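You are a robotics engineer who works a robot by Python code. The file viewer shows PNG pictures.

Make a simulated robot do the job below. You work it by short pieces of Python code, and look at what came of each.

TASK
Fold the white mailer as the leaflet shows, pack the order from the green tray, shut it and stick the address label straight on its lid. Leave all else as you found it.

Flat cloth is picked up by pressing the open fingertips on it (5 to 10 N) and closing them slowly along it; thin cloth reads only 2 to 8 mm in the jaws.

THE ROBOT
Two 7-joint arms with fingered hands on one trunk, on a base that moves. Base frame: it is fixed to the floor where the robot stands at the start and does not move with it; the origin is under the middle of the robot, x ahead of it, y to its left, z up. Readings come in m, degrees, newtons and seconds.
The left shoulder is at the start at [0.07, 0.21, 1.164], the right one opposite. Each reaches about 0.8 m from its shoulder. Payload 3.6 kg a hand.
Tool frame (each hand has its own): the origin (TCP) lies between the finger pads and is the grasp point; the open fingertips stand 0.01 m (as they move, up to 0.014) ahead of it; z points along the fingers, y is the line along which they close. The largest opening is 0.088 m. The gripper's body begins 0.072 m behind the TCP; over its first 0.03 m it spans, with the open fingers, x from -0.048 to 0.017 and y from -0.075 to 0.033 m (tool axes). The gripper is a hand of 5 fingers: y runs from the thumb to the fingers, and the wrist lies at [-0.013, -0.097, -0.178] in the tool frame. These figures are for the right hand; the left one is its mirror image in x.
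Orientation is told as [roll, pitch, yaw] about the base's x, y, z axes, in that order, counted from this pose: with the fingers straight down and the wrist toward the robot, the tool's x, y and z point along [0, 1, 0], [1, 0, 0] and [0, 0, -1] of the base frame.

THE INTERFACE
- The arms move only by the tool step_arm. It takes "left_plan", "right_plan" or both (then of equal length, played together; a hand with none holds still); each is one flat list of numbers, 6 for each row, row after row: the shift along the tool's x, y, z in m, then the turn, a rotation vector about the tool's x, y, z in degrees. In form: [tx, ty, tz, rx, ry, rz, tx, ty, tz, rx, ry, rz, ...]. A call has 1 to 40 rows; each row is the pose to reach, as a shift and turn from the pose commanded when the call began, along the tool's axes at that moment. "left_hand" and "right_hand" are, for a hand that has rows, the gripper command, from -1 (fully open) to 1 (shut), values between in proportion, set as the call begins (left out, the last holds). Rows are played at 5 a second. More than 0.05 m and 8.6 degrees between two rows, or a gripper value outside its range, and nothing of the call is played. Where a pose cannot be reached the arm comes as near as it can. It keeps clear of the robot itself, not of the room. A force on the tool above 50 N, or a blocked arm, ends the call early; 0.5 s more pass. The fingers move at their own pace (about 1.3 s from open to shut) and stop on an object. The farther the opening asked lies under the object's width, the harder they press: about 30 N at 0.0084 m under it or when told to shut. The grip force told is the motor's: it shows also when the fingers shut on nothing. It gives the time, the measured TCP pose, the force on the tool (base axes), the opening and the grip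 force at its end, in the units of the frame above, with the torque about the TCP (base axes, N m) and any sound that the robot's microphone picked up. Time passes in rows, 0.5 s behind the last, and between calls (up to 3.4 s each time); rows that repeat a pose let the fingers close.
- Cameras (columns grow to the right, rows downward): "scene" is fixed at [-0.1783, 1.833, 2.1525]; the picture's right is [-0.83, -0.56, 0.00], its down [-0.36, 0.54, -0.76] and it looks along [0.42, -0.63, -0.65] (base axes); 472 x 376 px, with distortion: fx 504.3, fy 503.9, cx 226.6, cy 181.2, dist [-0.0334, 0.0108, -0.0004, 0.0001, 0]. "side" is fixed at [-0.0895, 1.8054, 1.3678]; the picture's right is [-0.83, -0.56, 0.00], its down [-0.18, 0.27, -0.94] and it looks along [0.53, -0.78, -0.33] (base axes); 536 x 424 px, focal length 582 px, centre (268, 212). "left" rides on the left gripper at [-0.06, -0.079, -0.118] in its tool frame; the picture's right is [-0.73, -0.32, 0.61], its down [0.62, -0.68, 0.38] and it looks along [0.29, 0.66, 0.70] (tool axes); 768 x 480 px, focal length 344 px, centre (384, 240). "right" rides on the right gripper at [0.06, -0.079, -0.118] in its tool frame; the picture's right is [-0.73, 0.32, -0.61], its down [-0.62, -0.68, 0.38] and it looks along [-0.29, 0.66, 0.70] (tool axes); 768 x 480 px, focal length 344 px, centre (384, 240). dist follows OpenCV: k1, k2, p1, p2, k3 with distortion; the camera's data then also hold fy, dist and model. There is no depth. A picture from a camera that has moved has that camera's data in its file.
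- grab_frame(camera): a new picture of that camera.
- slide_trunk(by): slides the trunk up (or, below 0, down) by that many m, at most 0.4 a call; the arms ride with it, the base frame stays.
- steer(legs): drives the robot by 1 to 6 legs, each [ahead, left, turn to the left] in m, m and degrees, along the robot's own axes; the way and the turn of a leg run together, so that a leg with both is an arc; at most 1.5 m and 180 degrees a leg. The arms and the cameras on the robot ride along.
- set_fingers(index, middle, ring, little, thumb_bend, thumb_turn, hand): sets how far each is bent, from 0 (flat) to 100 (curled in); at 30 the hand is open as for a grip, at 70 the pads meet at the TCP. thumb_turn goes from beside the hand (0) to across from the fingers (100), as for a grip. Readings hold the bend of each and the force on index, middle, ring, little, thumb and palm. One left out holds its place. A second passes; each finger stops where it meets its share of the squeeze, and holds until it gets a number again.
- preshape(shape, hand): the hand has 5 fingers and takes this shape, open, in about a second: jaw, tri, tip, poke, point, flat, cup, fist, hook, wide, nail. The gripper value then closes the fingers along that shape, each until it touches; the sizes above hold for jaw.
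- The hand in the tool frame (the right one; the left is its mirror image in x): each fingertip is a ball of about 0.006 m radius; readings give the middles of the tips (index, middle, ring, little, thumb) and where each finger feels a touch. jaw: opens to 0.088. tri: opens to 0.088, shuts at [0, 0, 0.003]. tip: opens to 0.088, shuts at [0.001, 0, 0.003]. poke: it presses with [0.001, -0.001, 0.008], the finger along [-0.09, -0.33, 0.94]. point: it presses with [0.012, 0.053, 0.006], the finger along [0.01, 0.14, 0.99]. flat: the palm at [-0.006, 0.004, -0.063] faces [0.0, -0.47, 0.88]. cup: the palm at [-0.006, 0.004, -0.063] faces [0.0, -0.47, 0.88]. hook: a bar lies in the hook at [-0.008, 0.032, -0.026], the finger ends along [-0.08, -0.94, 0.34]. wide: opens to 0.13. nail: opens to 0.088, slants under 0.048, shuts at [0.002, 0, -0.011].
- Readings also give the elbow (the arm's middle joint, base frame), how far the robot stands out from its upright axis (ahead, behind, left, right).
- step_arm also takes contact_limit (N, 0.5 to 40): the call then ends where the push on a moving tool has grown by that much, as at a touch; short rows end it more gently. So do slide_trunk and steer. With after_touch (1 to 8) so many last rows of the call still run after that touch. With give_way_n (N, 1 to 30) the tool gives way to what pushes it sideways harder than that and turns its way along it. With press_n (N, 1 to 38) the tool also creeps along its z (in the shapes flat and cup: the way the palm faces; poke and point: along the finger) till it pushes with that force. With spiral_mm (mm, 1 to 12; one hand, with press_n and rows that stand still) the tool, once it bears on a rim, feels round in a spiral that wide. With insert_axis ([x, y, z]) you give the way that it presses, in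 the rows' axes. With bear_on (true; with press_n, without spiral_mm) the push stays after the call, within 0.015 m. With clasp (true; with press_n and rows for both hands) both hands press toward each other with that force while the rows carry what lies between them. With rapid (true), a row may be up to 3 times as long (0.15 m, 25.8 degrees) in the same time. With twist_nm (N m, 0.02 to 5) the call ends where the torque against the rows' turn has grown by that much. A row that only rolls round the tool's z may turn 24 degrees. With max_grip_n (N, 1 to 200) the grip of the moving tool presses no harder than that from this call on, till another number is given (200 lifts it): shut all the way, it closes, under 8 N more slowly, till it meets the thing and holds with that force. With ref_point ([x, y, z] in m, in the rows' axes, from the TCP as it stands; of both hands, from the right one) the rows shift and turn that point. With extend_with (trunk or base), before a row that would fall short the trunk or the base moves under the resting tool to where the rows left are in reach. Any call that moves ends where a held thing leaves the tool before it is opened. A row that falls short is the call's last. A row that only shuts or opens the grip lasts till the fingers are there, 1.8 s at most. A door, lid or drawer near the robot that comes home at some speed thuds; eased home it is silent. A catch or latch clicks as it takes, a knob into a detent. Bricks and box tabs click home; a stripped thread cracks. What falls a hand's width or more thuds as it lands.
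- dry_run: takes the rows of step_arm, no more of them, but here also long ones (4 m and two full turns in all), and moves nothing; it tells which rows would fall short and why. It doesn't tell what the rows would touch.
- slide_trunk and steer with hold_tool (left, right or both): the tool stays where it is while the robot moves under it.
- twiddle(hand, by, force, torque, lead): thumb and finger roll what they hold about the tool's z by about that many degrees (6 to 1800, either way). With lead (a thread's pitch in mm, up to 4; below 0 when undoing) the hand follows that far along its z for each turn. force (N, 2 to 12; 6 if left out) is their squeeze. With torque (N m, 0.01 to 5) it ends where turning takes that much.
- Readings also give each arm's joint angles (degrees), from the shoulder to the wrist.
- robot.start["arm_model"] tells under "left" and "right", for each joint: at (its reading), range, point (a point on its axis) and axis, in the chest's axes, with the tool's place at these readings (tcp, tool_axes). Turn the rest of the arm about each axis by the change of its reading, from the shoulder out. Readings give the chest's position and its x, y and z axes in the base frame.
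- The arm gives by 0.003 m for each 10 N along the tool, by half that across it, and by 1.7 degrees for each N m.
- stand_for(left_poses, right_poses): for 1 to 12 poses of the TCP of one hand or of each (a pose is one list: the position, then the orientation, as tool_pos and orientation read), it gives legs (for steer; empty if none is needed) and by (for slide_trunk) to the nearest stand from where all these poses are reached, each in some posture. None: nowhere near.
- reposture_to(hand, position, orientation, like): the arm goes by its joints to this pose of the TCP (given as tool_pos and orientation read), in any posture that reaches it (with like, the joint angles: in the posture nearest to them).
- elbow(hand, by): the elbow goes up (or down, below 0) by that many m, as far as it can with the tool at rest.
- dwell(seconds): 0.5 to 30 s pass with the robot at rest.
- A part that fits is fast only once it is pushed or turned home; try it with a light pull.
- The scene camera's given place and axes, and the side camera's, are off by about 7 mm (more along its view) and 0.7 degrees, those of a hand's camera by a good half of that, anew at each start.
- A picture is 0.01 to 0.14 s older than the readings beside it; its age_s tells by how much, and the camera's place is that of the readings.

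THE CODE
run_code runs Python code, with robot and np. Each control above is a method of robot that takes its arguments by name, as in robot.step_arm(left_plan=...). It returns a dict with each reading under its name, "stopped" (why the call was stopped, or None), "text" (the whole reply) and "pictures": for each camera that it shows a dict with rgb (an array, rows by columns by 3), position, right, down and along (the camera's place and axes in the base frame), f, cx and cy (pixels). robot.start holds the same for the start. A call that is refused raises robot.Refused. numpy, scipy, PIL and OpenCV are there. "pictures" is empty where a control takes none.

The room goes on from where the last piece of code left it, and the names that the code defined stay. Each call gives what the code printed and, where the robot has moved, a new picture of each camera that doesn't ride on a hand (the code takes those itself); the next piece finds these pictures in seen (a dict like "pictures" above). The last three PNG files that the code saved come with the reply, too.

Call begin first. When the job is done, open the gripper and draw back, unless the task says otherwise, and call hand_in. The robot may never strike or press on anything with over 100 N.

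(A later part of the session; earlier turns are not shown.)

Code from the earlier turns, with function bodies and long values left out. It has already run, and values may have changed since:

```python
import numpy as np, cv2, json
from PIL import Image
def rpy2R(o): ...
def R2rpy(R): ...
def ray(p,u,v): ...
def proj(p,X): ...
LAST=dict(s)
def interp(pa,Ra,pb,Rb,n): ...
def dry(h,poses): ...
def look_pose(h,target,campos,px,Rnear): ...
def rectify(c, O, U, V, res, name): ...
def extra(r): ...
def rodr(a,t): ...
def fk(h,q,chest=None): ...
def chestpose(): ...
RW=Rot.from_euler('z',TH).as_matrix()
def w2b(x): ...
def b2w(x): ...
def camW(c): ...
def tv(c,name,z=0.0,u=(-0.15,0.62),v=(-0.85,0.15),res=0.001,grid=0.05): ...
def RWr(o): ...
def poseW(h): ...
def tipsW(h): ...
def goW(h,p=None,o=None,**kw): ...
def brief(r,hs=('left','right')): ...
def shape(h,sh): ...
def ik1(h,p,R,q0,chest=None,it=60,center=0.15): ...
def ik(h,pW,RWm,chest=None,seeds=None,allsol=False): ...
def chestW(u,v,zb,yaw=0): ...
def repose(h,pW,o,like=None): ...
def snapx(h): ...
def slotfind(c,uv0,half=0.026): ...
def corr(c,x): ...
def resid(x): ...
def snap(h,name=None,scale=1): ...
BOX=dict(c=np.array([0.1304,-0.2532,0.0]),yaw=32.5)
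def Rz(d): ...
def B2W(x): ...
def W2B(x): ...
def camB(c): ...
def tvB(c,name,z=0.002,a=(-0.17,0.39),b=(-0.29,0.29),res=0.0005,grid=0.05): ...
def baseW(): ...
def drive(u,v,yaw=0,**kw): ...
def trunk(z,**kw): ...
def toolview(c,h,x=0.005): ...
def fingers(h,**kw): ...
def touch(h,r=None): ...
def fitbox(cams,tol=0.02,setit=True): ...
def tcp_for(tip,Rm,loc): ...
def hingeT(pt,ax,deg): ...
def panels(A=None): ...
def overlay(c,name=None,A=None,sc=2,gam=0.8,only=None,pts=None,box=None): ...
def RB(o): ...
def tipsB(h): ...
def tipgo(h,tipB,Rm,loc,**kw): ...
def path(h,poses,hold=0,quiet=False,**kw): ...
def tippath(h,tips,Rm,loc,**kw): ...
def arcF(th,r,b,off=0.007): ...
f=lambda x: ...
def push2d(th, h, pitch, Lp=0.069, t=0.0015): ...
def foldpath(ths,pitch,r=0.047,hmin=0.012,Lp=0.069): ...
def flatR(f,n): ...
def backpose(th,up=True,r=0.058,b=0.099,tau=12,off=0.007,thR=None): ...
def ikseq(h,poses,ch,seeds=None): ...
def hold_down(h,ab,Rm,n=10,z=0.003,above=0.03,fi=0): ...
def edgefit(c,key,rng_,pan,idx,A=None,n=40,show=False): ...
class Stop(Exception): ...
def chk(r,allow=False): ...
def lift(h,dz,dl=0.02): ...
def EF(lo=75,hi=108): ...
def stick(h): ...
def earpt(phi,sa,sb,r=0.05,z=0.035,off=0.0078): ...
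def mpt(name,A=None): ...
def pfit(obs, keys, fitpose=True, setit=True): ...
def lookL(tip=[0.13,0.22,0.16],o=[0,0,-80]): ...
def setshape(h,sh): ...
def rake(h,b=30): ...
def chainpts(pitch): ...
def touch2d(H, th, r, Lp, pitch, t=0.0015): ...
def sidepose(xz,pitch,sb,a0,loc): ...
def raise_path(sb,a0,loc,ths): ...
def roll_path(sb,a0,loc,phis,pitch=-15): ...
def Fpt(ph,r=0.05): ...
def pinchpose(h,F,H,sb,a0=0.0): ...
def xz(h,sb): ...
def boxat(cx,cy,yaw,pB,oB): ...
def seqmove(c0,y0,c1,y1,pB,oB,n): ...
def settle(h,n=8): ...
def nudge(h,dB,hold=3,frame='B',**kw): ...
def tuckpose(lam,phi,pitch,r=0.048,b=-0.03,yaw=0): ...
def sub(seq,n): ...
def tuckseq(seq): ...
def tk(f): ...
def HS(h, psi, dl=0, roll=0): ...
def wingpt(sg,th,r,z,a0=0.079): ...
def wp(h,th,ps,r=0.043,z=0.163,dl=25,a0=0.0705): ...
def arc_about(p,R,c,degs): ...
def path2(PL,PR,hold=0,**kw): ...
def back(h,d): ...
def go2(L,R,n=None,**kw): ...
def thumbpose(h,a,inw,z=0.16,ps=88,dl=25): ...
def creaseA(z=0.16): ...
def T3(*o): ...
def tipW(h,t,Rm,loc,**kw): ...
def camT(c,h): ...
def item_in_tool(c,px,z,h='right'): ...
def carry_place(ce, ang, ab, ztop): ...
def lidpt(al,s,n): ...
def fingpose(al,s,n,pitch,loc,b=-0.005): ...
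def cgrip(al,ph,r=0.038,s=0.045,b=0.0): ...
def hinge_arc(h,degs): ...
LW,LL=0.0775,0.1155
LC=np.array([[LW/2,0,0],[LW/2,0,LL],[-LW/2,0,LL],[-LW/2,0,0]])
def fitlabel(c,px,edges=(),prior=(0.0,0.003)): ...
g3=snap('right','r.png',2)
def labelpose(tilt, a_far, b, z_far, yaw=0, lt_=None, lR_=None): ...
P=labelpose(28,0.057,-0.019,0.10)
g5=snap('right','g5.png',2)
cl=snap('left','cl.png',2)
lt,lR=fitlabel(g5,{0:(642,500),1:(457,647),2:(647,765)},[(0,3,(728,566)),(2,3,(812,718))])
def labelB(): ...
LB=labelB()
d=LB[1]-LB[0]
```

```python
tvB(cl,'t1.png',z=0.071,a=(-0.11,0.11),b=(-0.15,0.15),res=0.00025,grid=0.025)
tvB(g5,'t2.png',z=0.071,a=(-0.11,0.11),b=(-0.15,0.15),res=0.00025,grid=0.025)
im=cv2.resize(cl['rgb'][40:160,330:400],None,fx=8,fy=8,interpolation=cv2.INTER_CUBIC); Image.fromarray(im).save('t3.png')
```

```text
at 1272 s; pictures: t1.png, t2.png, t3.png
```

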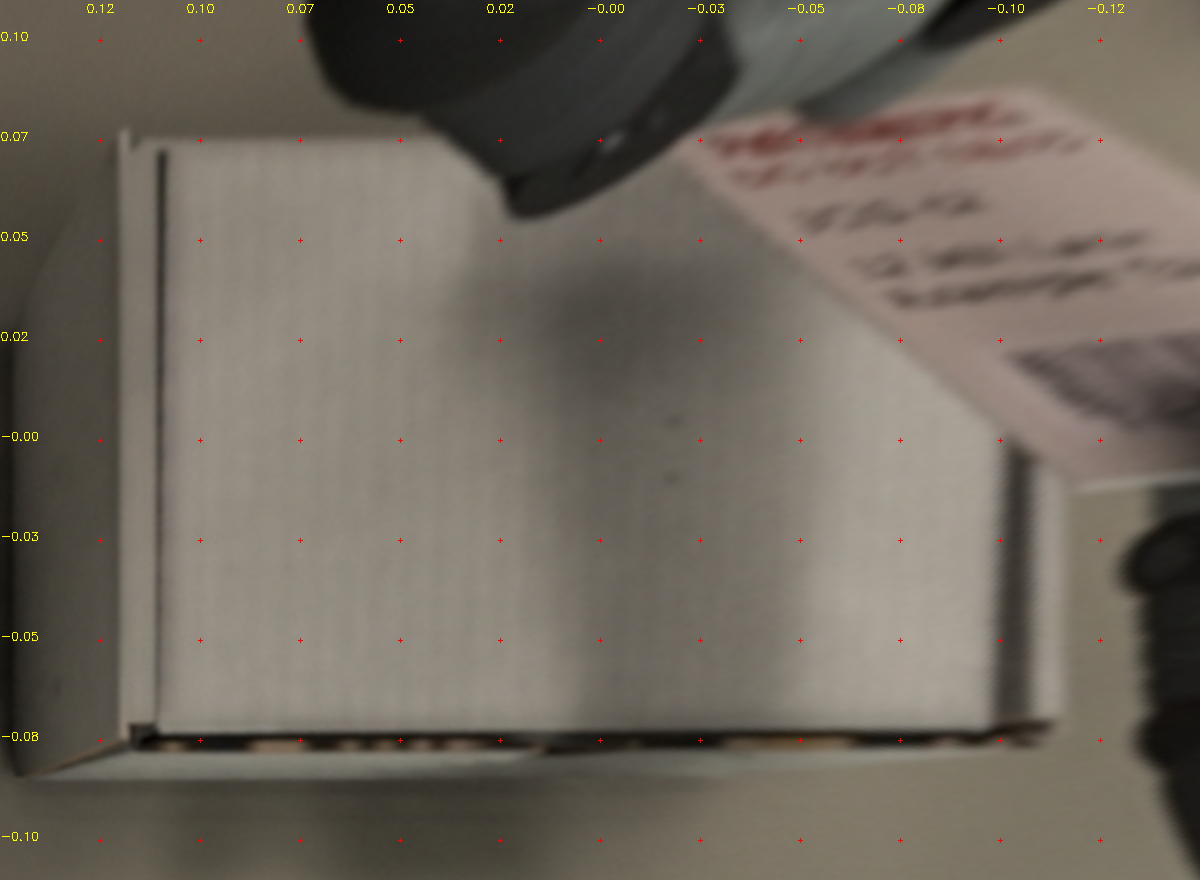

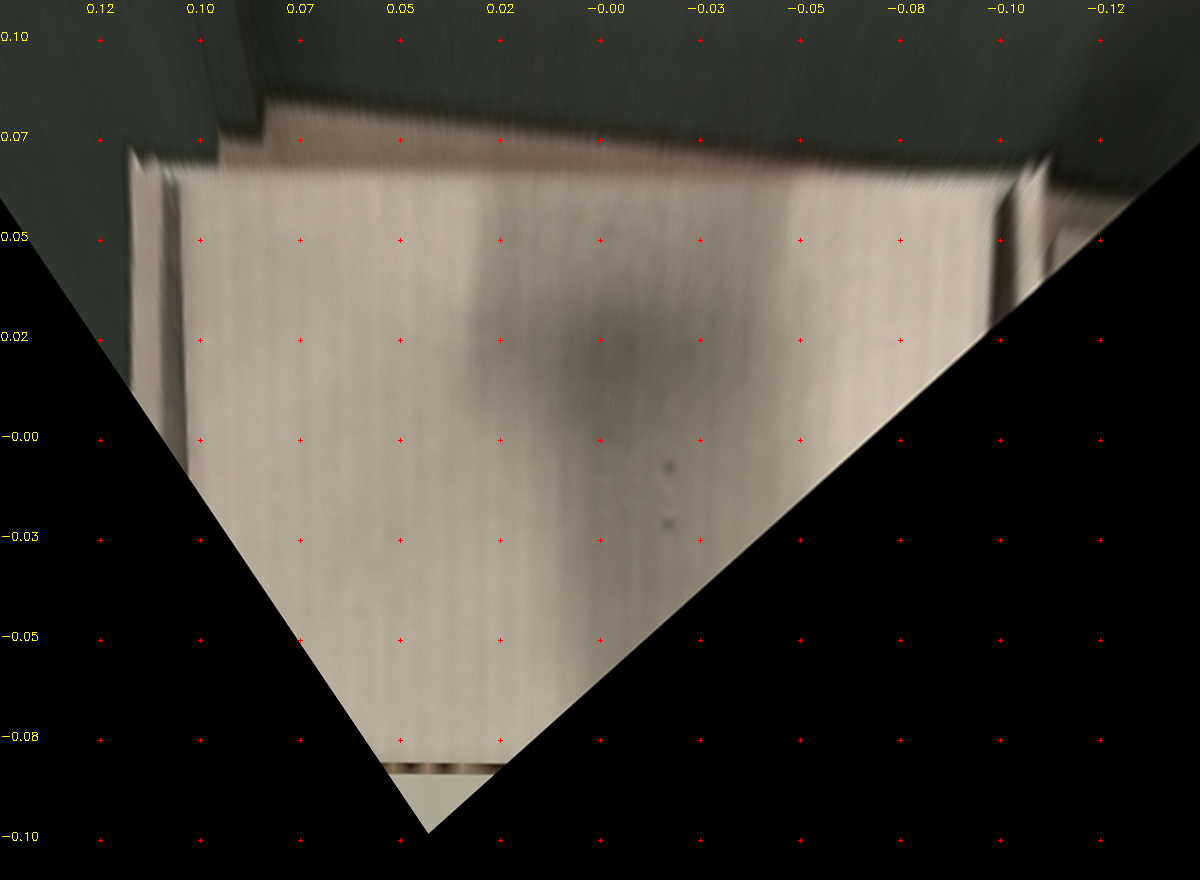

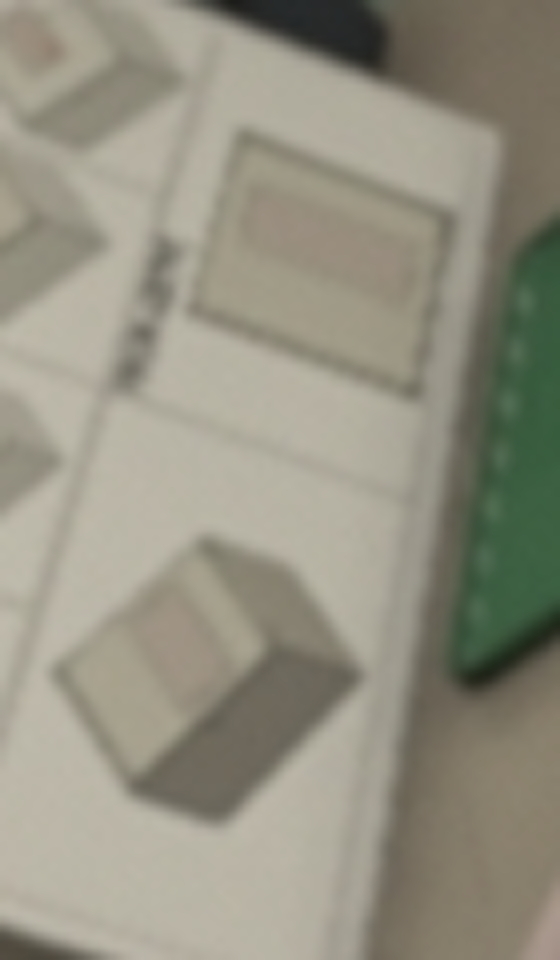

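```python
def tvpt(c,x,y,z=0.071):
    X=np.array([0.11-y*0.00025,0.15-x*0.00025,z]); return proj(camB(c),X)[0]*2
for nm,(pl,pr) in {'dot1':((674,421),(669,467)),'dot2':((673,478),(668,525)),'BLtip':((124,130),(131,146))}.items():
    a=tvpt(cl,*pl); b=tvpt(g5,*pr)
    X,e=T3((camB(cl),*a),(camB(g5),*b)); print(nm,np.round(X,4),np.round(e,4))
for nm,(a,b) in {'FL':((893,281),(642,500)),'BR':((763,380),(647,765))}.items():
    X,e=T3((camB(cl),*a),(camB(g5),*b)); print(nm,np.round(X,4),np.round(e,4))
print(np.round(camB(cl)['position'],3),np.round(camB(g5)['position'],3))
print(tipsB('left')); print(tipsB('right'))
im=cv2.resize(cl['rgb'][100:250,370:460],None,fx=7,fy=7,interpolation=cv2.INTER_CUBIC); Image.fromarray(im).save('t3.png')
```

```text
dot1 [ 0.0063 -0.0211  0.0677] [0.0008 0.0008]
dot2 [-0.008  -0.0212  0.0673] [0.0008 0.0008]
BLtip [0.0782 0.1187 0.0701] [0.0001 0.0001]
FL [-0.0541  0.0171  0.1543] [0.0002 0.0002]
BR [ 0.0567 -0.0532  0.103 ] [0. 0.]
[-0.119  0.231  0.288] [-0.193  0.031  0.128]
[[-0.0279  0.1071  0.1983]
 [-0.0295  0.1747  0.2377]
 [-0.0189  0.1812  0.2406]
 [-0.0087  0.1857  0.2437]
 [-0.0398  0.1331  0.2173]]
[[-0.0362 -0.0131  0.1545]
 [-0.034  -0.0269  0.1557]
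 [-0.0901 -0.0442  0.1716]
 [-0.0912 -0.0544  0.1734]
 [-0.0387 -0.019   0.1478]]
at 1272 s; pictures: t3.png
```

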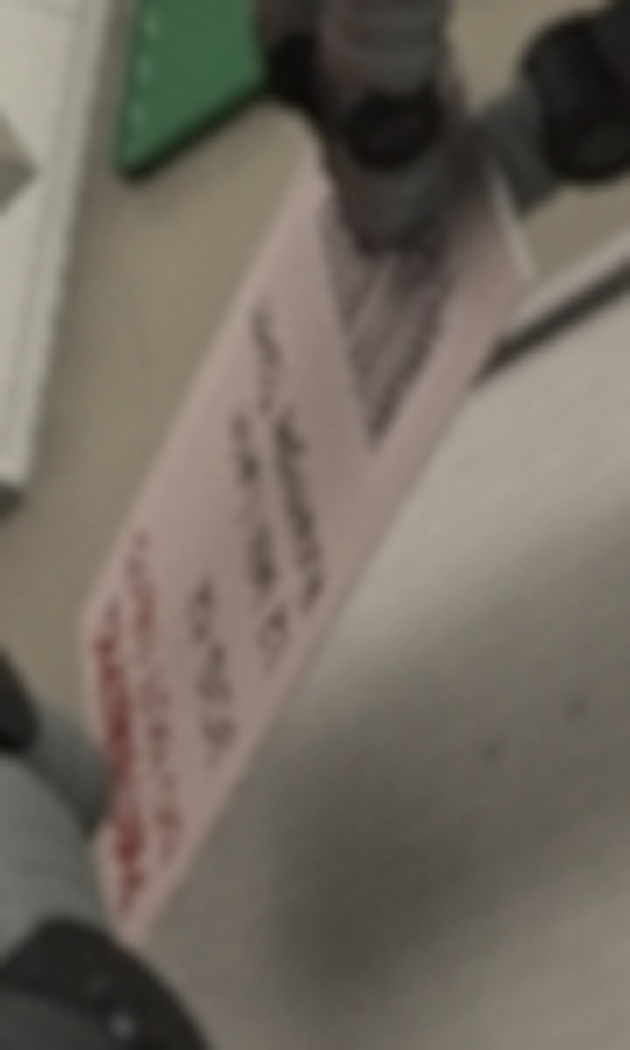

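```python
cb=camB(cl); p,Rm=poseW('right')
th=[]
for px in [(893,262),(915,252),(935,232),(970,205),(995,195),(1030,155),(1063,110),(1100,100),(1170,82),(1210,80)]:
    o,d=ray(cb,px[0]/2,px[1]/2); X=o+d*(-0.015-o[1])/d[1]; t=Rm.T@(B2W(X)-p); th.append(t); print(px,np.round(X,3),np.round(t,3))
th=np.array(th)
BOX['c']=BOX['c']+Rz(BOX['yaw'])@np.array([0.001,0.003,0]); print(BOX)
for tilt in (28,24,20,17):
    P,Rn=labelpose(tilt,0.058,-0.019,0.0695)
    T=W2B(th@Rn.T+P)
    print(tilt,np.round(P,4),np.round(R2rpy(Rn),1),'thumb a,z',np.round(T[:5,[0,2]],3).tolist())
    print(dry('right',[(w2b(P),RW@Rn)])['text'][:300])
```

```text
(893, 262) [-0.049 -0.015  0.142] [ 0.005 -0.014 -0.004]
(915, 252) [-0.058 -0.015  0.14 ] [ 0.006 -0.019 -0.012]
(935, 232) [-0.069 -0.015  0.142] [ 0.007 -0.021 -0.022]
(970, 205) [-0.084 -0.015  0.143] [ 0.008 -0.027 -0.037]
(995, 195) [-0.093 -0.015  0.141] [ 0.008 -0.033 -0.044]
(1030, 155) [-0.109 -0.015  0.146] [ 0.01  -0.034 -0.061]
(1063, 110) [-0.124 -0.015  0.154] [ 0.011 -0.034 -0.077]
(1100, 100) [-0.135 -0.015  0.149] [ 0.011 -0.043 -0.085]
(1170, 82) [-0.154 -0.015  0.139] [ 0.013 -0.059 -0.098]
(1210, 80) [-0.164 -0.015  0.132] [ 0.014 -0.07  -0.104]
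{'c': array([ 0.1172, -0.2094,  0.    ]), 'yaw': 5.6}
28 [ 0.0825 -0.2297  0.12  ] [  2.2 -65.7   3. ] thumb a,z [[-0.046, 0.109], [-0.055, 0.107], [-0.066, 0.11], [-0.081, 0.111], [-0.09, 0.108]]
every row is in reach
right fingertips at the last pose, as now bent (base frame): [[0.54, 0.927, 0.971], [0.54, 0.913, 0.972], [0.482, 0.905, 0.987], [0.478, 0.895, 0.989], [0.536, 0.921, 0.964]]
24 [ 0.0792 -0.23    0.1132] [  2.8 -69.7   2.5] thumb a,z [[-0.048, 0.102], [-0.057, 0.099], [-0.068, 0.101], [-0.084, 0.101], [-0.092, 0.098]]
every row is in reach
right fingertips at the last pose, as now bent (base frame): [[0.536, 0.927, 0.965], [0.536, 0.913, 0.965], [0.478, 0.905, 0.977], [0.473, 0.895, 0.978], [0.533, 0.921, 0.957]]
20 [ 0.0764 -0.2303  0.1063] [  3.5 -73.6   1.8] thumb a,z [[-0.05, 0.094], [-0.059, 0.091], [-0.07, 0.092], [-0.086, 0.091], [-0.094, 0.087]]
every row is in reach
right fingertips at the last pose, as now bent (base frame): [[0.533, 0.927, 0.958], [0.533, 0.913, 0.959], [0.474, 0.905, 0.966], [0.469, 0.896, 0.967], [0.53, 0.922, 0.95]]
17 [ 0.0746 -0.2304  0.101 ] [  4.4 -76.6   0.9] thumb a,z [[-0.052, 0.089], [-0.06, 0.085], [-0.071, 0.085], [-0.086, 0.083], [-0.095, 0.079]]
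every row is in reach
right fingertips at the last pose, as now bent (base frame): [[0.531, 0.927, 0.953], [0.531, 0.913, 0.953], [0.472, 0.905, 0.958], [0.467, 0.896, 0.959], [0.529, 0.922, 0.945]]
at 1272 s; pictures: scene, side
```

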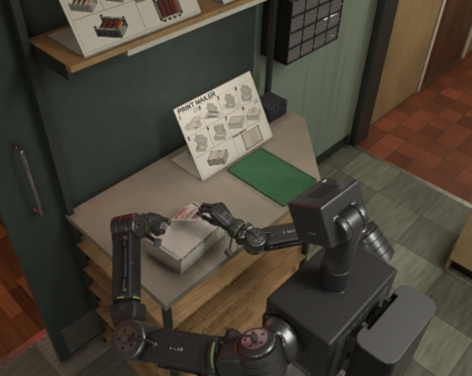

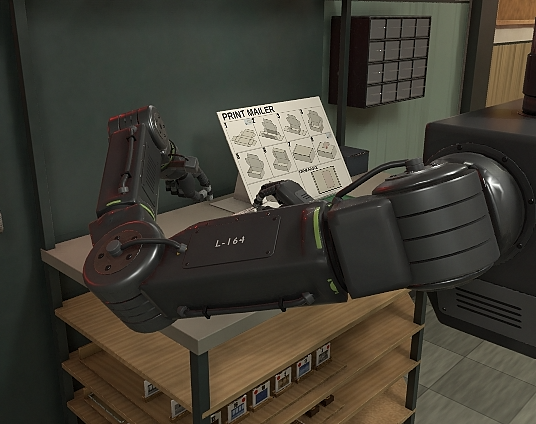

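```python
RL=poseW('left')[1]; locL=np.array(LAST['left_fingertips'][0]); print(locL)
PL=tcp_for(B2W([0.055,0.035,0.135]),RL,locL)
for tb in ([0.055,0.035,0.135],[0.05,-0.019,0.075],[-0.045,-0.045,0.074],[0.045,-0.045,0.074]):
    print(dry('left',[(w2b(tcp_for(B2W(tb),RL,locL)),RW@RL)])['text'][:80])
P,Rn=labelpose(17,0.058,-0.019,0.082)
r=go2((PL,RL),(P,Rn),n=6)
g6=snap('right','g6.png',2); cl=snap('left','cl.png',2)
print(np.round(labelB(),4)); print(np.round(proj(camB(cl),labelB())*2),np.round(proj(camB(g6),labelB())*2))
```

```text
[-0.0115  0.0512  0.0004]
every row is in reach
left fingertips at the last pose, as now bent (base frame)
left hand would fall short: row 1 (row 1: the arm is stretched; short by 0.012 m
every row is in reach
left fingertips at the last pose, as now bent (base frame)
left hand would fall short: row 1 (row 1: the arm is stretched; short by 0.018 m
L [ 0.1612 -0.1151  0.1244] [ -0.1  -9.8 -66.5] F [-0.3  0.2  0.7] w 0.0001 ff [0.0, 0.1, 0.1, 0.0, 0.0, 0.0] q [74, 4, -51, 34, 85, -64, -51]
R [ 0.0732 -0.2302  0.1124] [  5.1 -76.4   0.1] F [-0.1  0.1 -1.2] w 0.0007 ff [2.6, 2.5, 0.1, 0.1, 5.0, 0.0] q [32, 35, -65, 97, -80, -58, 117]
[[-0.0537  0.0202  0.1148]
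 [ 0.0566  0.02    0.0806]
 [ 0.0564 -0.0575  0.0804]
 [-0.0539 -0.0573  0.1146]]
[[1199.  175.]
 [ 857.  476.]
 [ 847.  325.]
 [1096.   41.]] [[647. 502.]
 [458. 649.]
 [648. 769.]
 [895. 697.]]
at 1274 s; pictures: scene, side, g6.png, cl.png
```

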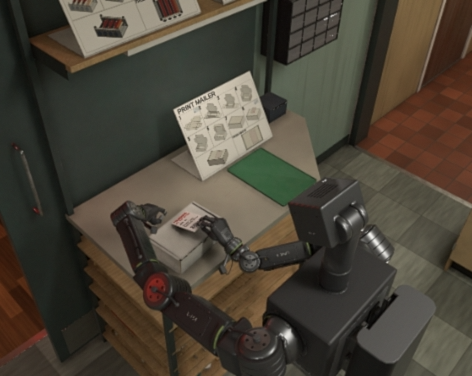

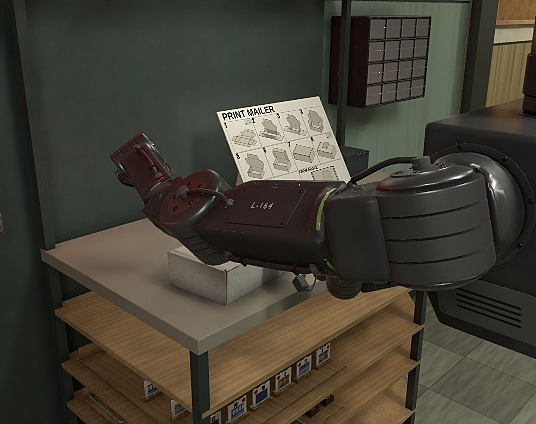

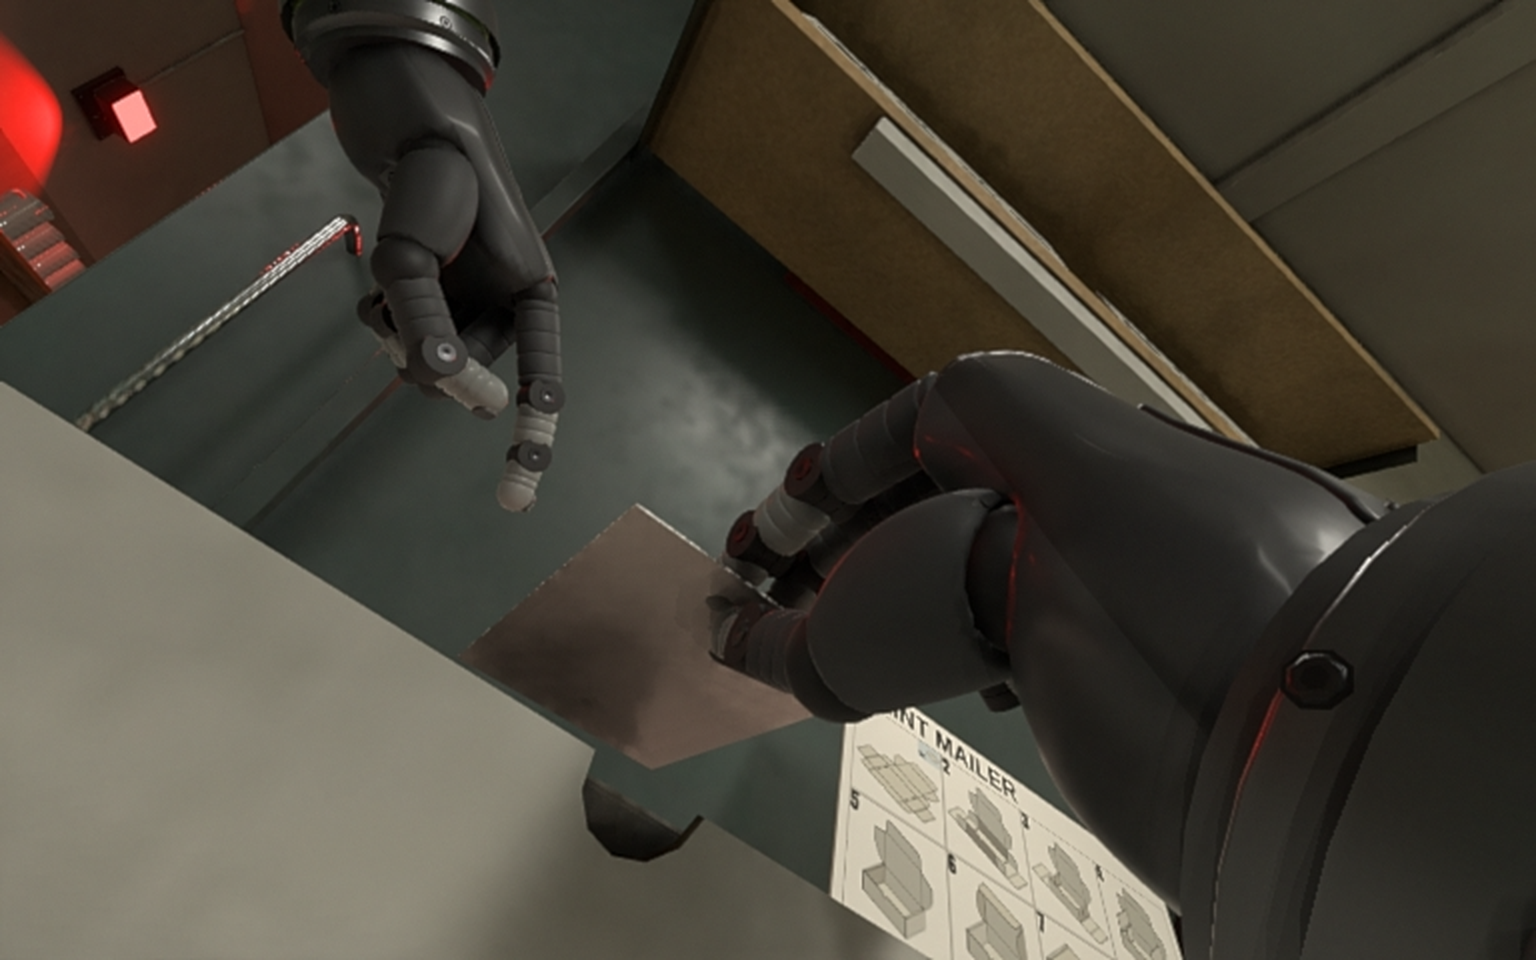

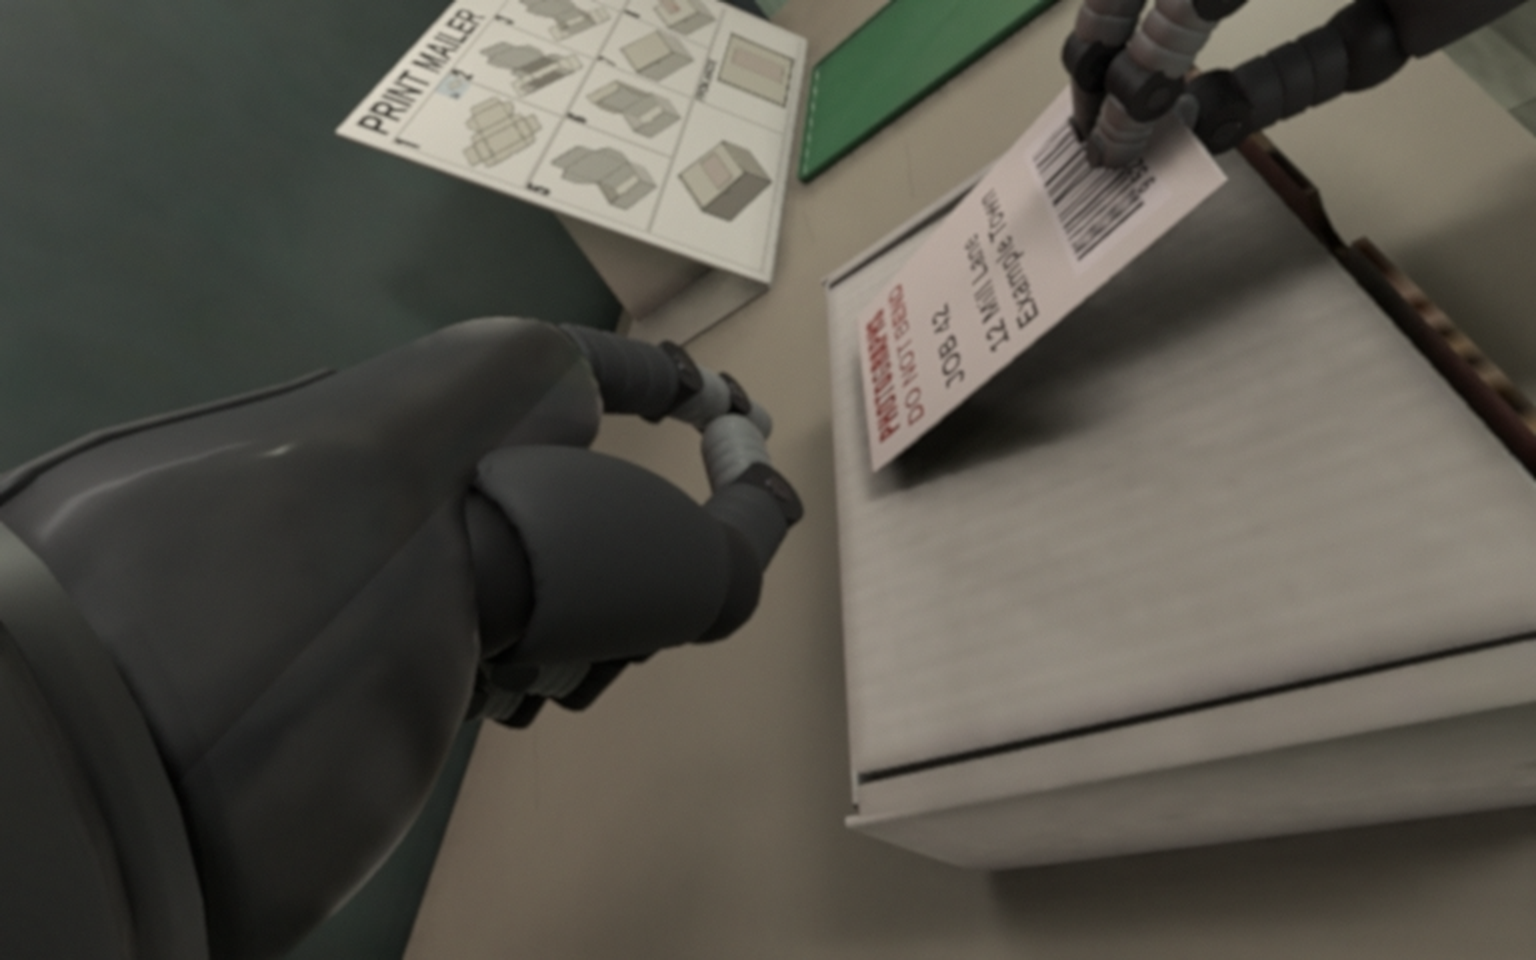

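```python
C={}
for nm,(a,b) in {'FL':((1227,177),(636,504)),'BL':((874,471),(458,657)),'BR':((855,322),(651,768))}.items():
    X,e=T3((camB(cl),*a),(camB(g6),*b)); C[nm]=X; print(nm,np.round(X,4),np.round(e,4))
print('len',np.linalg.norm(C['BL']-C['FL']),'wid',np.linalg.norm(C['BL']-C['BR']))
d=C['BL']-C['FL']; print('yaw long',np.degrees(np.arctan2(d[1],d[0]))); d=C['BL']-C['BR']; print('yaw short',np.degrees(np.arctan2(-d[0],d[1])))
lt,lR=fitlabel(g6,{0:(636,504),1:(458,657),2:(651,768)},[(0,3,(722,565)),(2,3,(812,716))],prior=(0.0,0.003))
LB=labelB(); print(np.round(LB,4)); d=LB[1]-LB[0]; print('yaw',np.degrees(np.arctan2(d[1],d[0])))
tvB(cl,'t1.png',z=0.070,a=(-0.11,0.11),b=(-0.15,0.15),res=0.00025,grid=0.025)
print([k for k in LAST if 'elbow' in k], b2w(np.array(LAST['left_elbow'])))
for o in ([0,-20,-66],[0,-20,-50],[0,-30,-55],[0,-25,-40]):
    Rm=rpy2R(o) if False else RW.T@RWr(o)
    print(o,[dry('left',[(w2b(tcp_for(B2W(tb),Rm,locL)),RW@Rm)])['text'][:22] for tb in ([0.05,-0.019,0.075],[0.048,-0.05,0.074])])
```

```text
FL [-0.0575  0.0223  0.112 ] [0.0004 0.0004]
BL [0.0517 0.019  0.0783] [0. 0.]
BR [ 0.0526 -0.0565  0.0805] [0.0004 0.0004]
len 0.11429197945033365 wid 0.07551166476164407
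yaw long -1.748222736992419
yaw short 0.6815798829902024
label in tool [-0.9  0.8 -7.4  4.1 -1.2 -2.7] res [ 0.4  0.  -0.5 -0.6  0.8  0.8 -0.6  0.7  0. ]
[[-0.0522  0.0215  0.1137]
 [ 0.0579  0.0185  0.0788]
 [ 0.0565 -0.0589  0.0811]
 [-0.0535 -0.056   0.116 ]]
yaw -1.5347301370795445
['left_elbow', 'right_elbow'] [-0.1616  0.094   0.2729]
[0, -20, -66] ['every row is in reach\n', 'left hand would fall s']
[0, -20, -50] ['every row is in reach\n', 'every row is in reach\n']
[0, -30, -55] ['every row is in reach\n', 'every row is in reach\n']
[0, -25, -40] ['every row is in reach\n', 'every row is in reach\n']
at 1274 s; pictures: scene, side, t1.png
```

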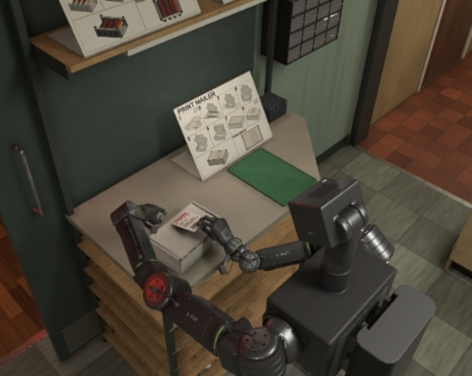

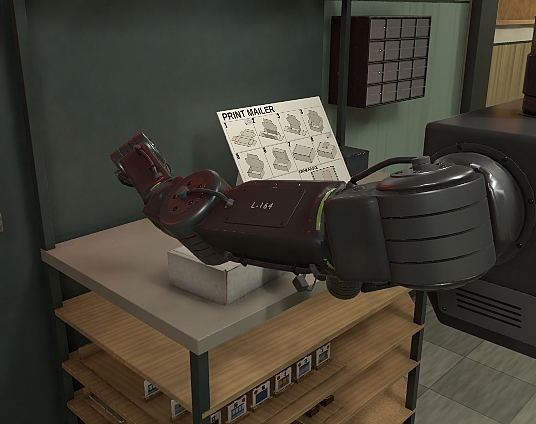

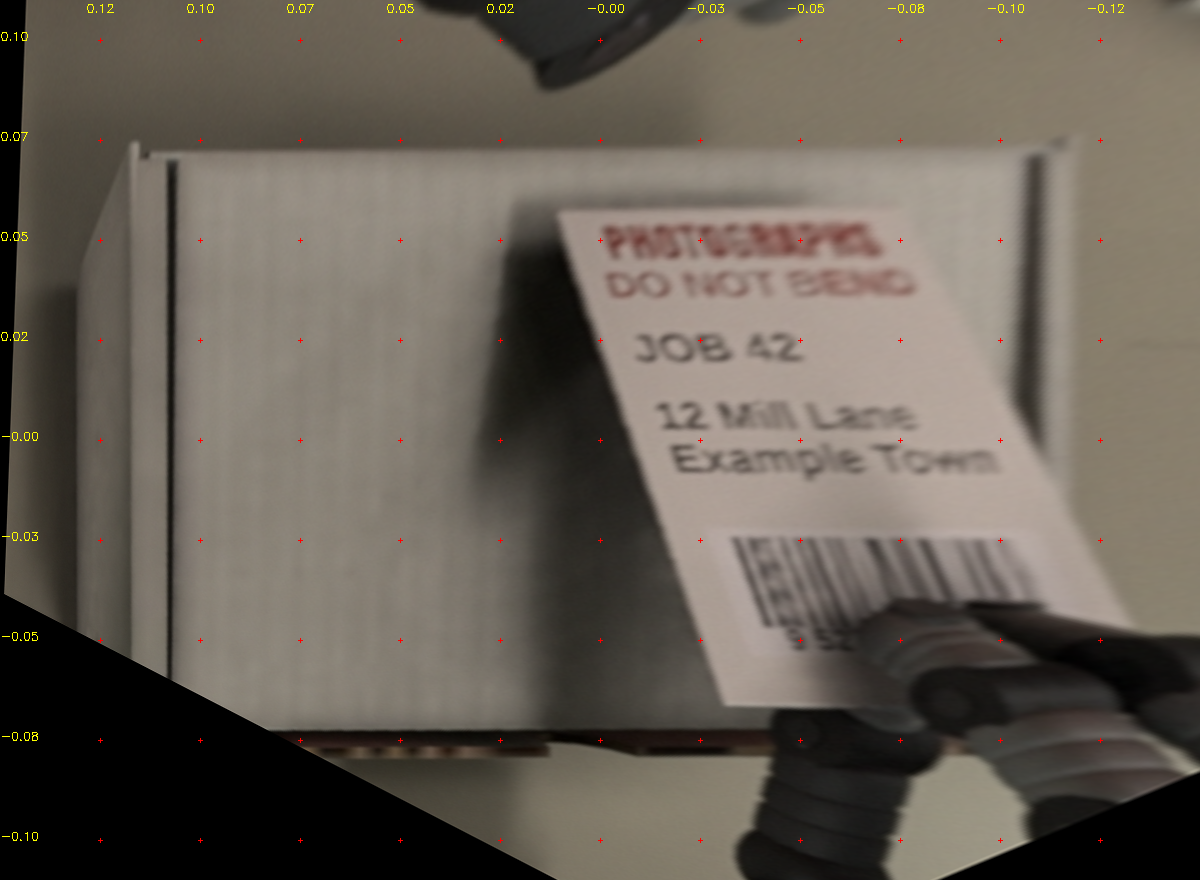

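```python
import glob,os
print(sorted(glob.glob('*.png'),key=os.path.getmtime)[:60])
src=np.float32([[336,131],[768,282],[808,40],[505,-60]])/2
im=cl['rgb']
H=cv2.getPerspectiveTransform(np.float32([[652,232],[768,268],[803,42],[722,8]])/2,np.float32([[0,0],[0,480],[1200,480],[1200,0]]))
Image.fromarray(cv2.warpPerspective(im,np.array([[1,0,50],[0,1,400],[0,0,1.]])@H,(1350,950),flags=cv2.INTER_CUBIC)).save('lf.png')
```

```text
['side.png', 'scene.png', 'leaf.png', 'leaf1.png', 'leaf2.png', 's2.png', 'l1.png', 'l2.png', 'o.png', 'r3.png', 'r4.png', 'lf.png', 'lab.png', 'sc.png', 'r1.png', 'r2.png', 's.png', 'r.png', 'l.png', 'g5.png', 'o1.png', 'o2.png', 't2.png', 't3.png', 'g6.png', 'cl.png', 't1.png']
at 1274 s; pictures: lf.png
```

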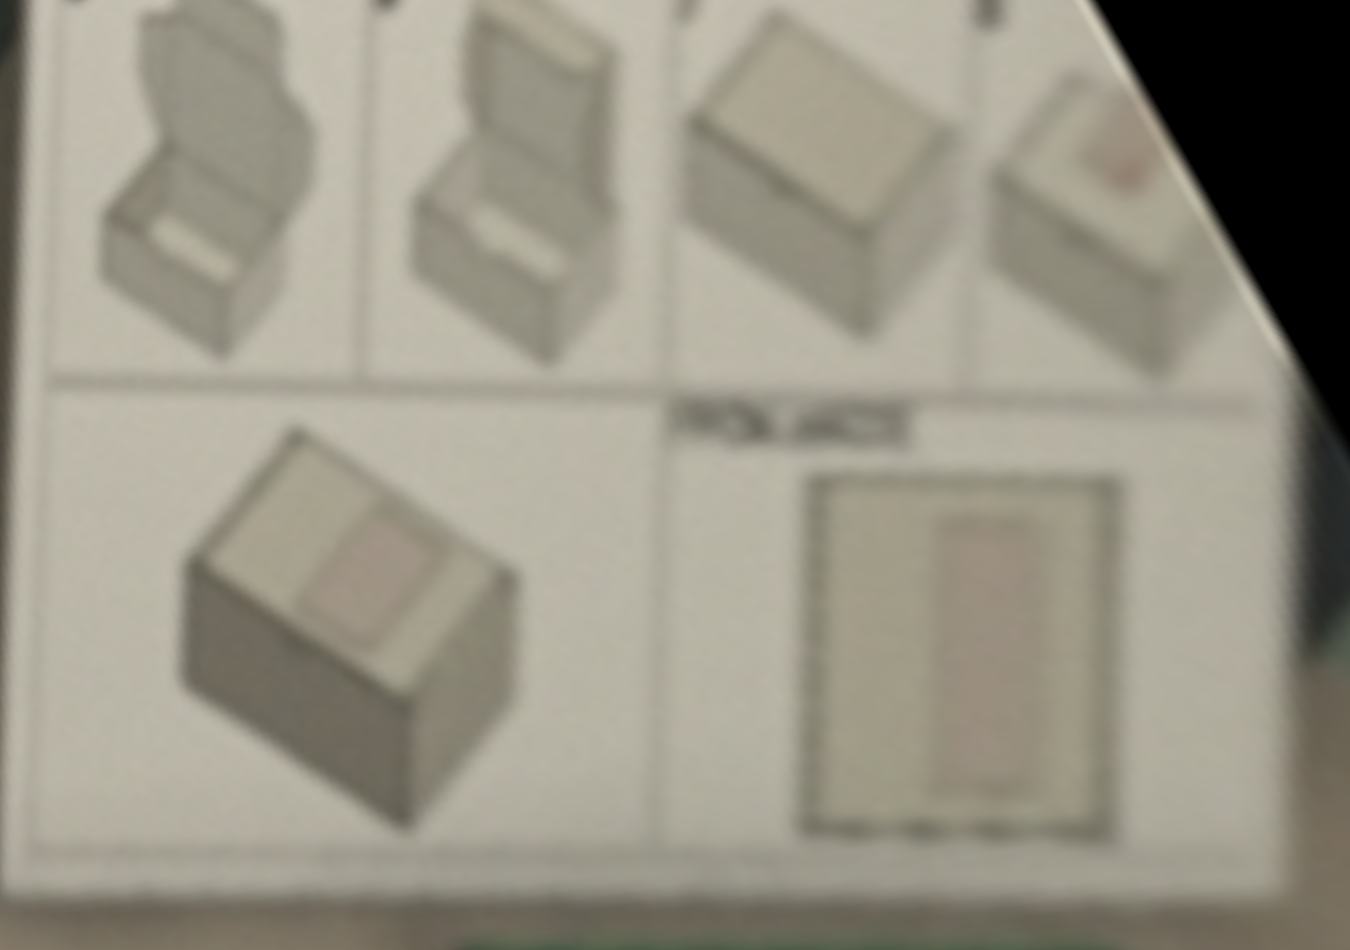

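```python
RL=RW.T@RWr([0,-20,-55])
PL=tcp_for(B2W([0.05,0.0,0.115]),RL,locL)
P,Rn=labelpose(17,0.0622,-0.0185,0.0755,yaw=-0.3)
print(P,R2rpy(Rn))
r=go2((PL,RL),(P,Rn),n=5)
g7=snap('right','g7.png',2); cl=snap('left','cl.png',2)
print(np.round(labelB(),4)); print(np.round(proj(camB(cl),labelB())*2),np.round(proj(camB(g7),labelB())*2))
tvB(cl,'t1.png',z=0.070,a=(-0.11,0.11),b=(-0.15,0.15),res=0.00025,grid=0.025)
```

```text
[ 0.0778 -0.2302  0.1069] [ 12.7969 -76.7647  -6.6877]
L [ 0.1486 -0.1601  0.101 ] [ -0.  -19.9 -54.8] F [-0.1 -0.6  0.2] w 0.0001 ff [0.0, 0.0, 0.0, 0.0, 0.0, 0.0] q [63, 10, -56, 57, 75, -44, -28]
R [ 0.0805 -0.2297  0.1072] [ 11.6 -77.1  -5.7] F [0.2 0.  0.2] w 0.0007 ff [2.6, 2.4, 0.0, 0.0, 5.0, 0.0] q [32, 34, -65, 94, -82, -58, 122]
[[-0.0452  0.0211  0.1093]
 [ 0.0654  0.02    0.0761]
 [ 0.0647 -0.0575  0.0765]
 [-0.0459 -0.0564  0.1098]]
[[1156.  355.]
 [ 789.  597.]
 [ 849.  405.]
 [1138.  121.]] [[638. 498.]
 [461. 651.]
 [654. 763.]
 [892. 682.]]
at 1275 s; pictures: scene, side, g7.png, cl.png, t1.png
```

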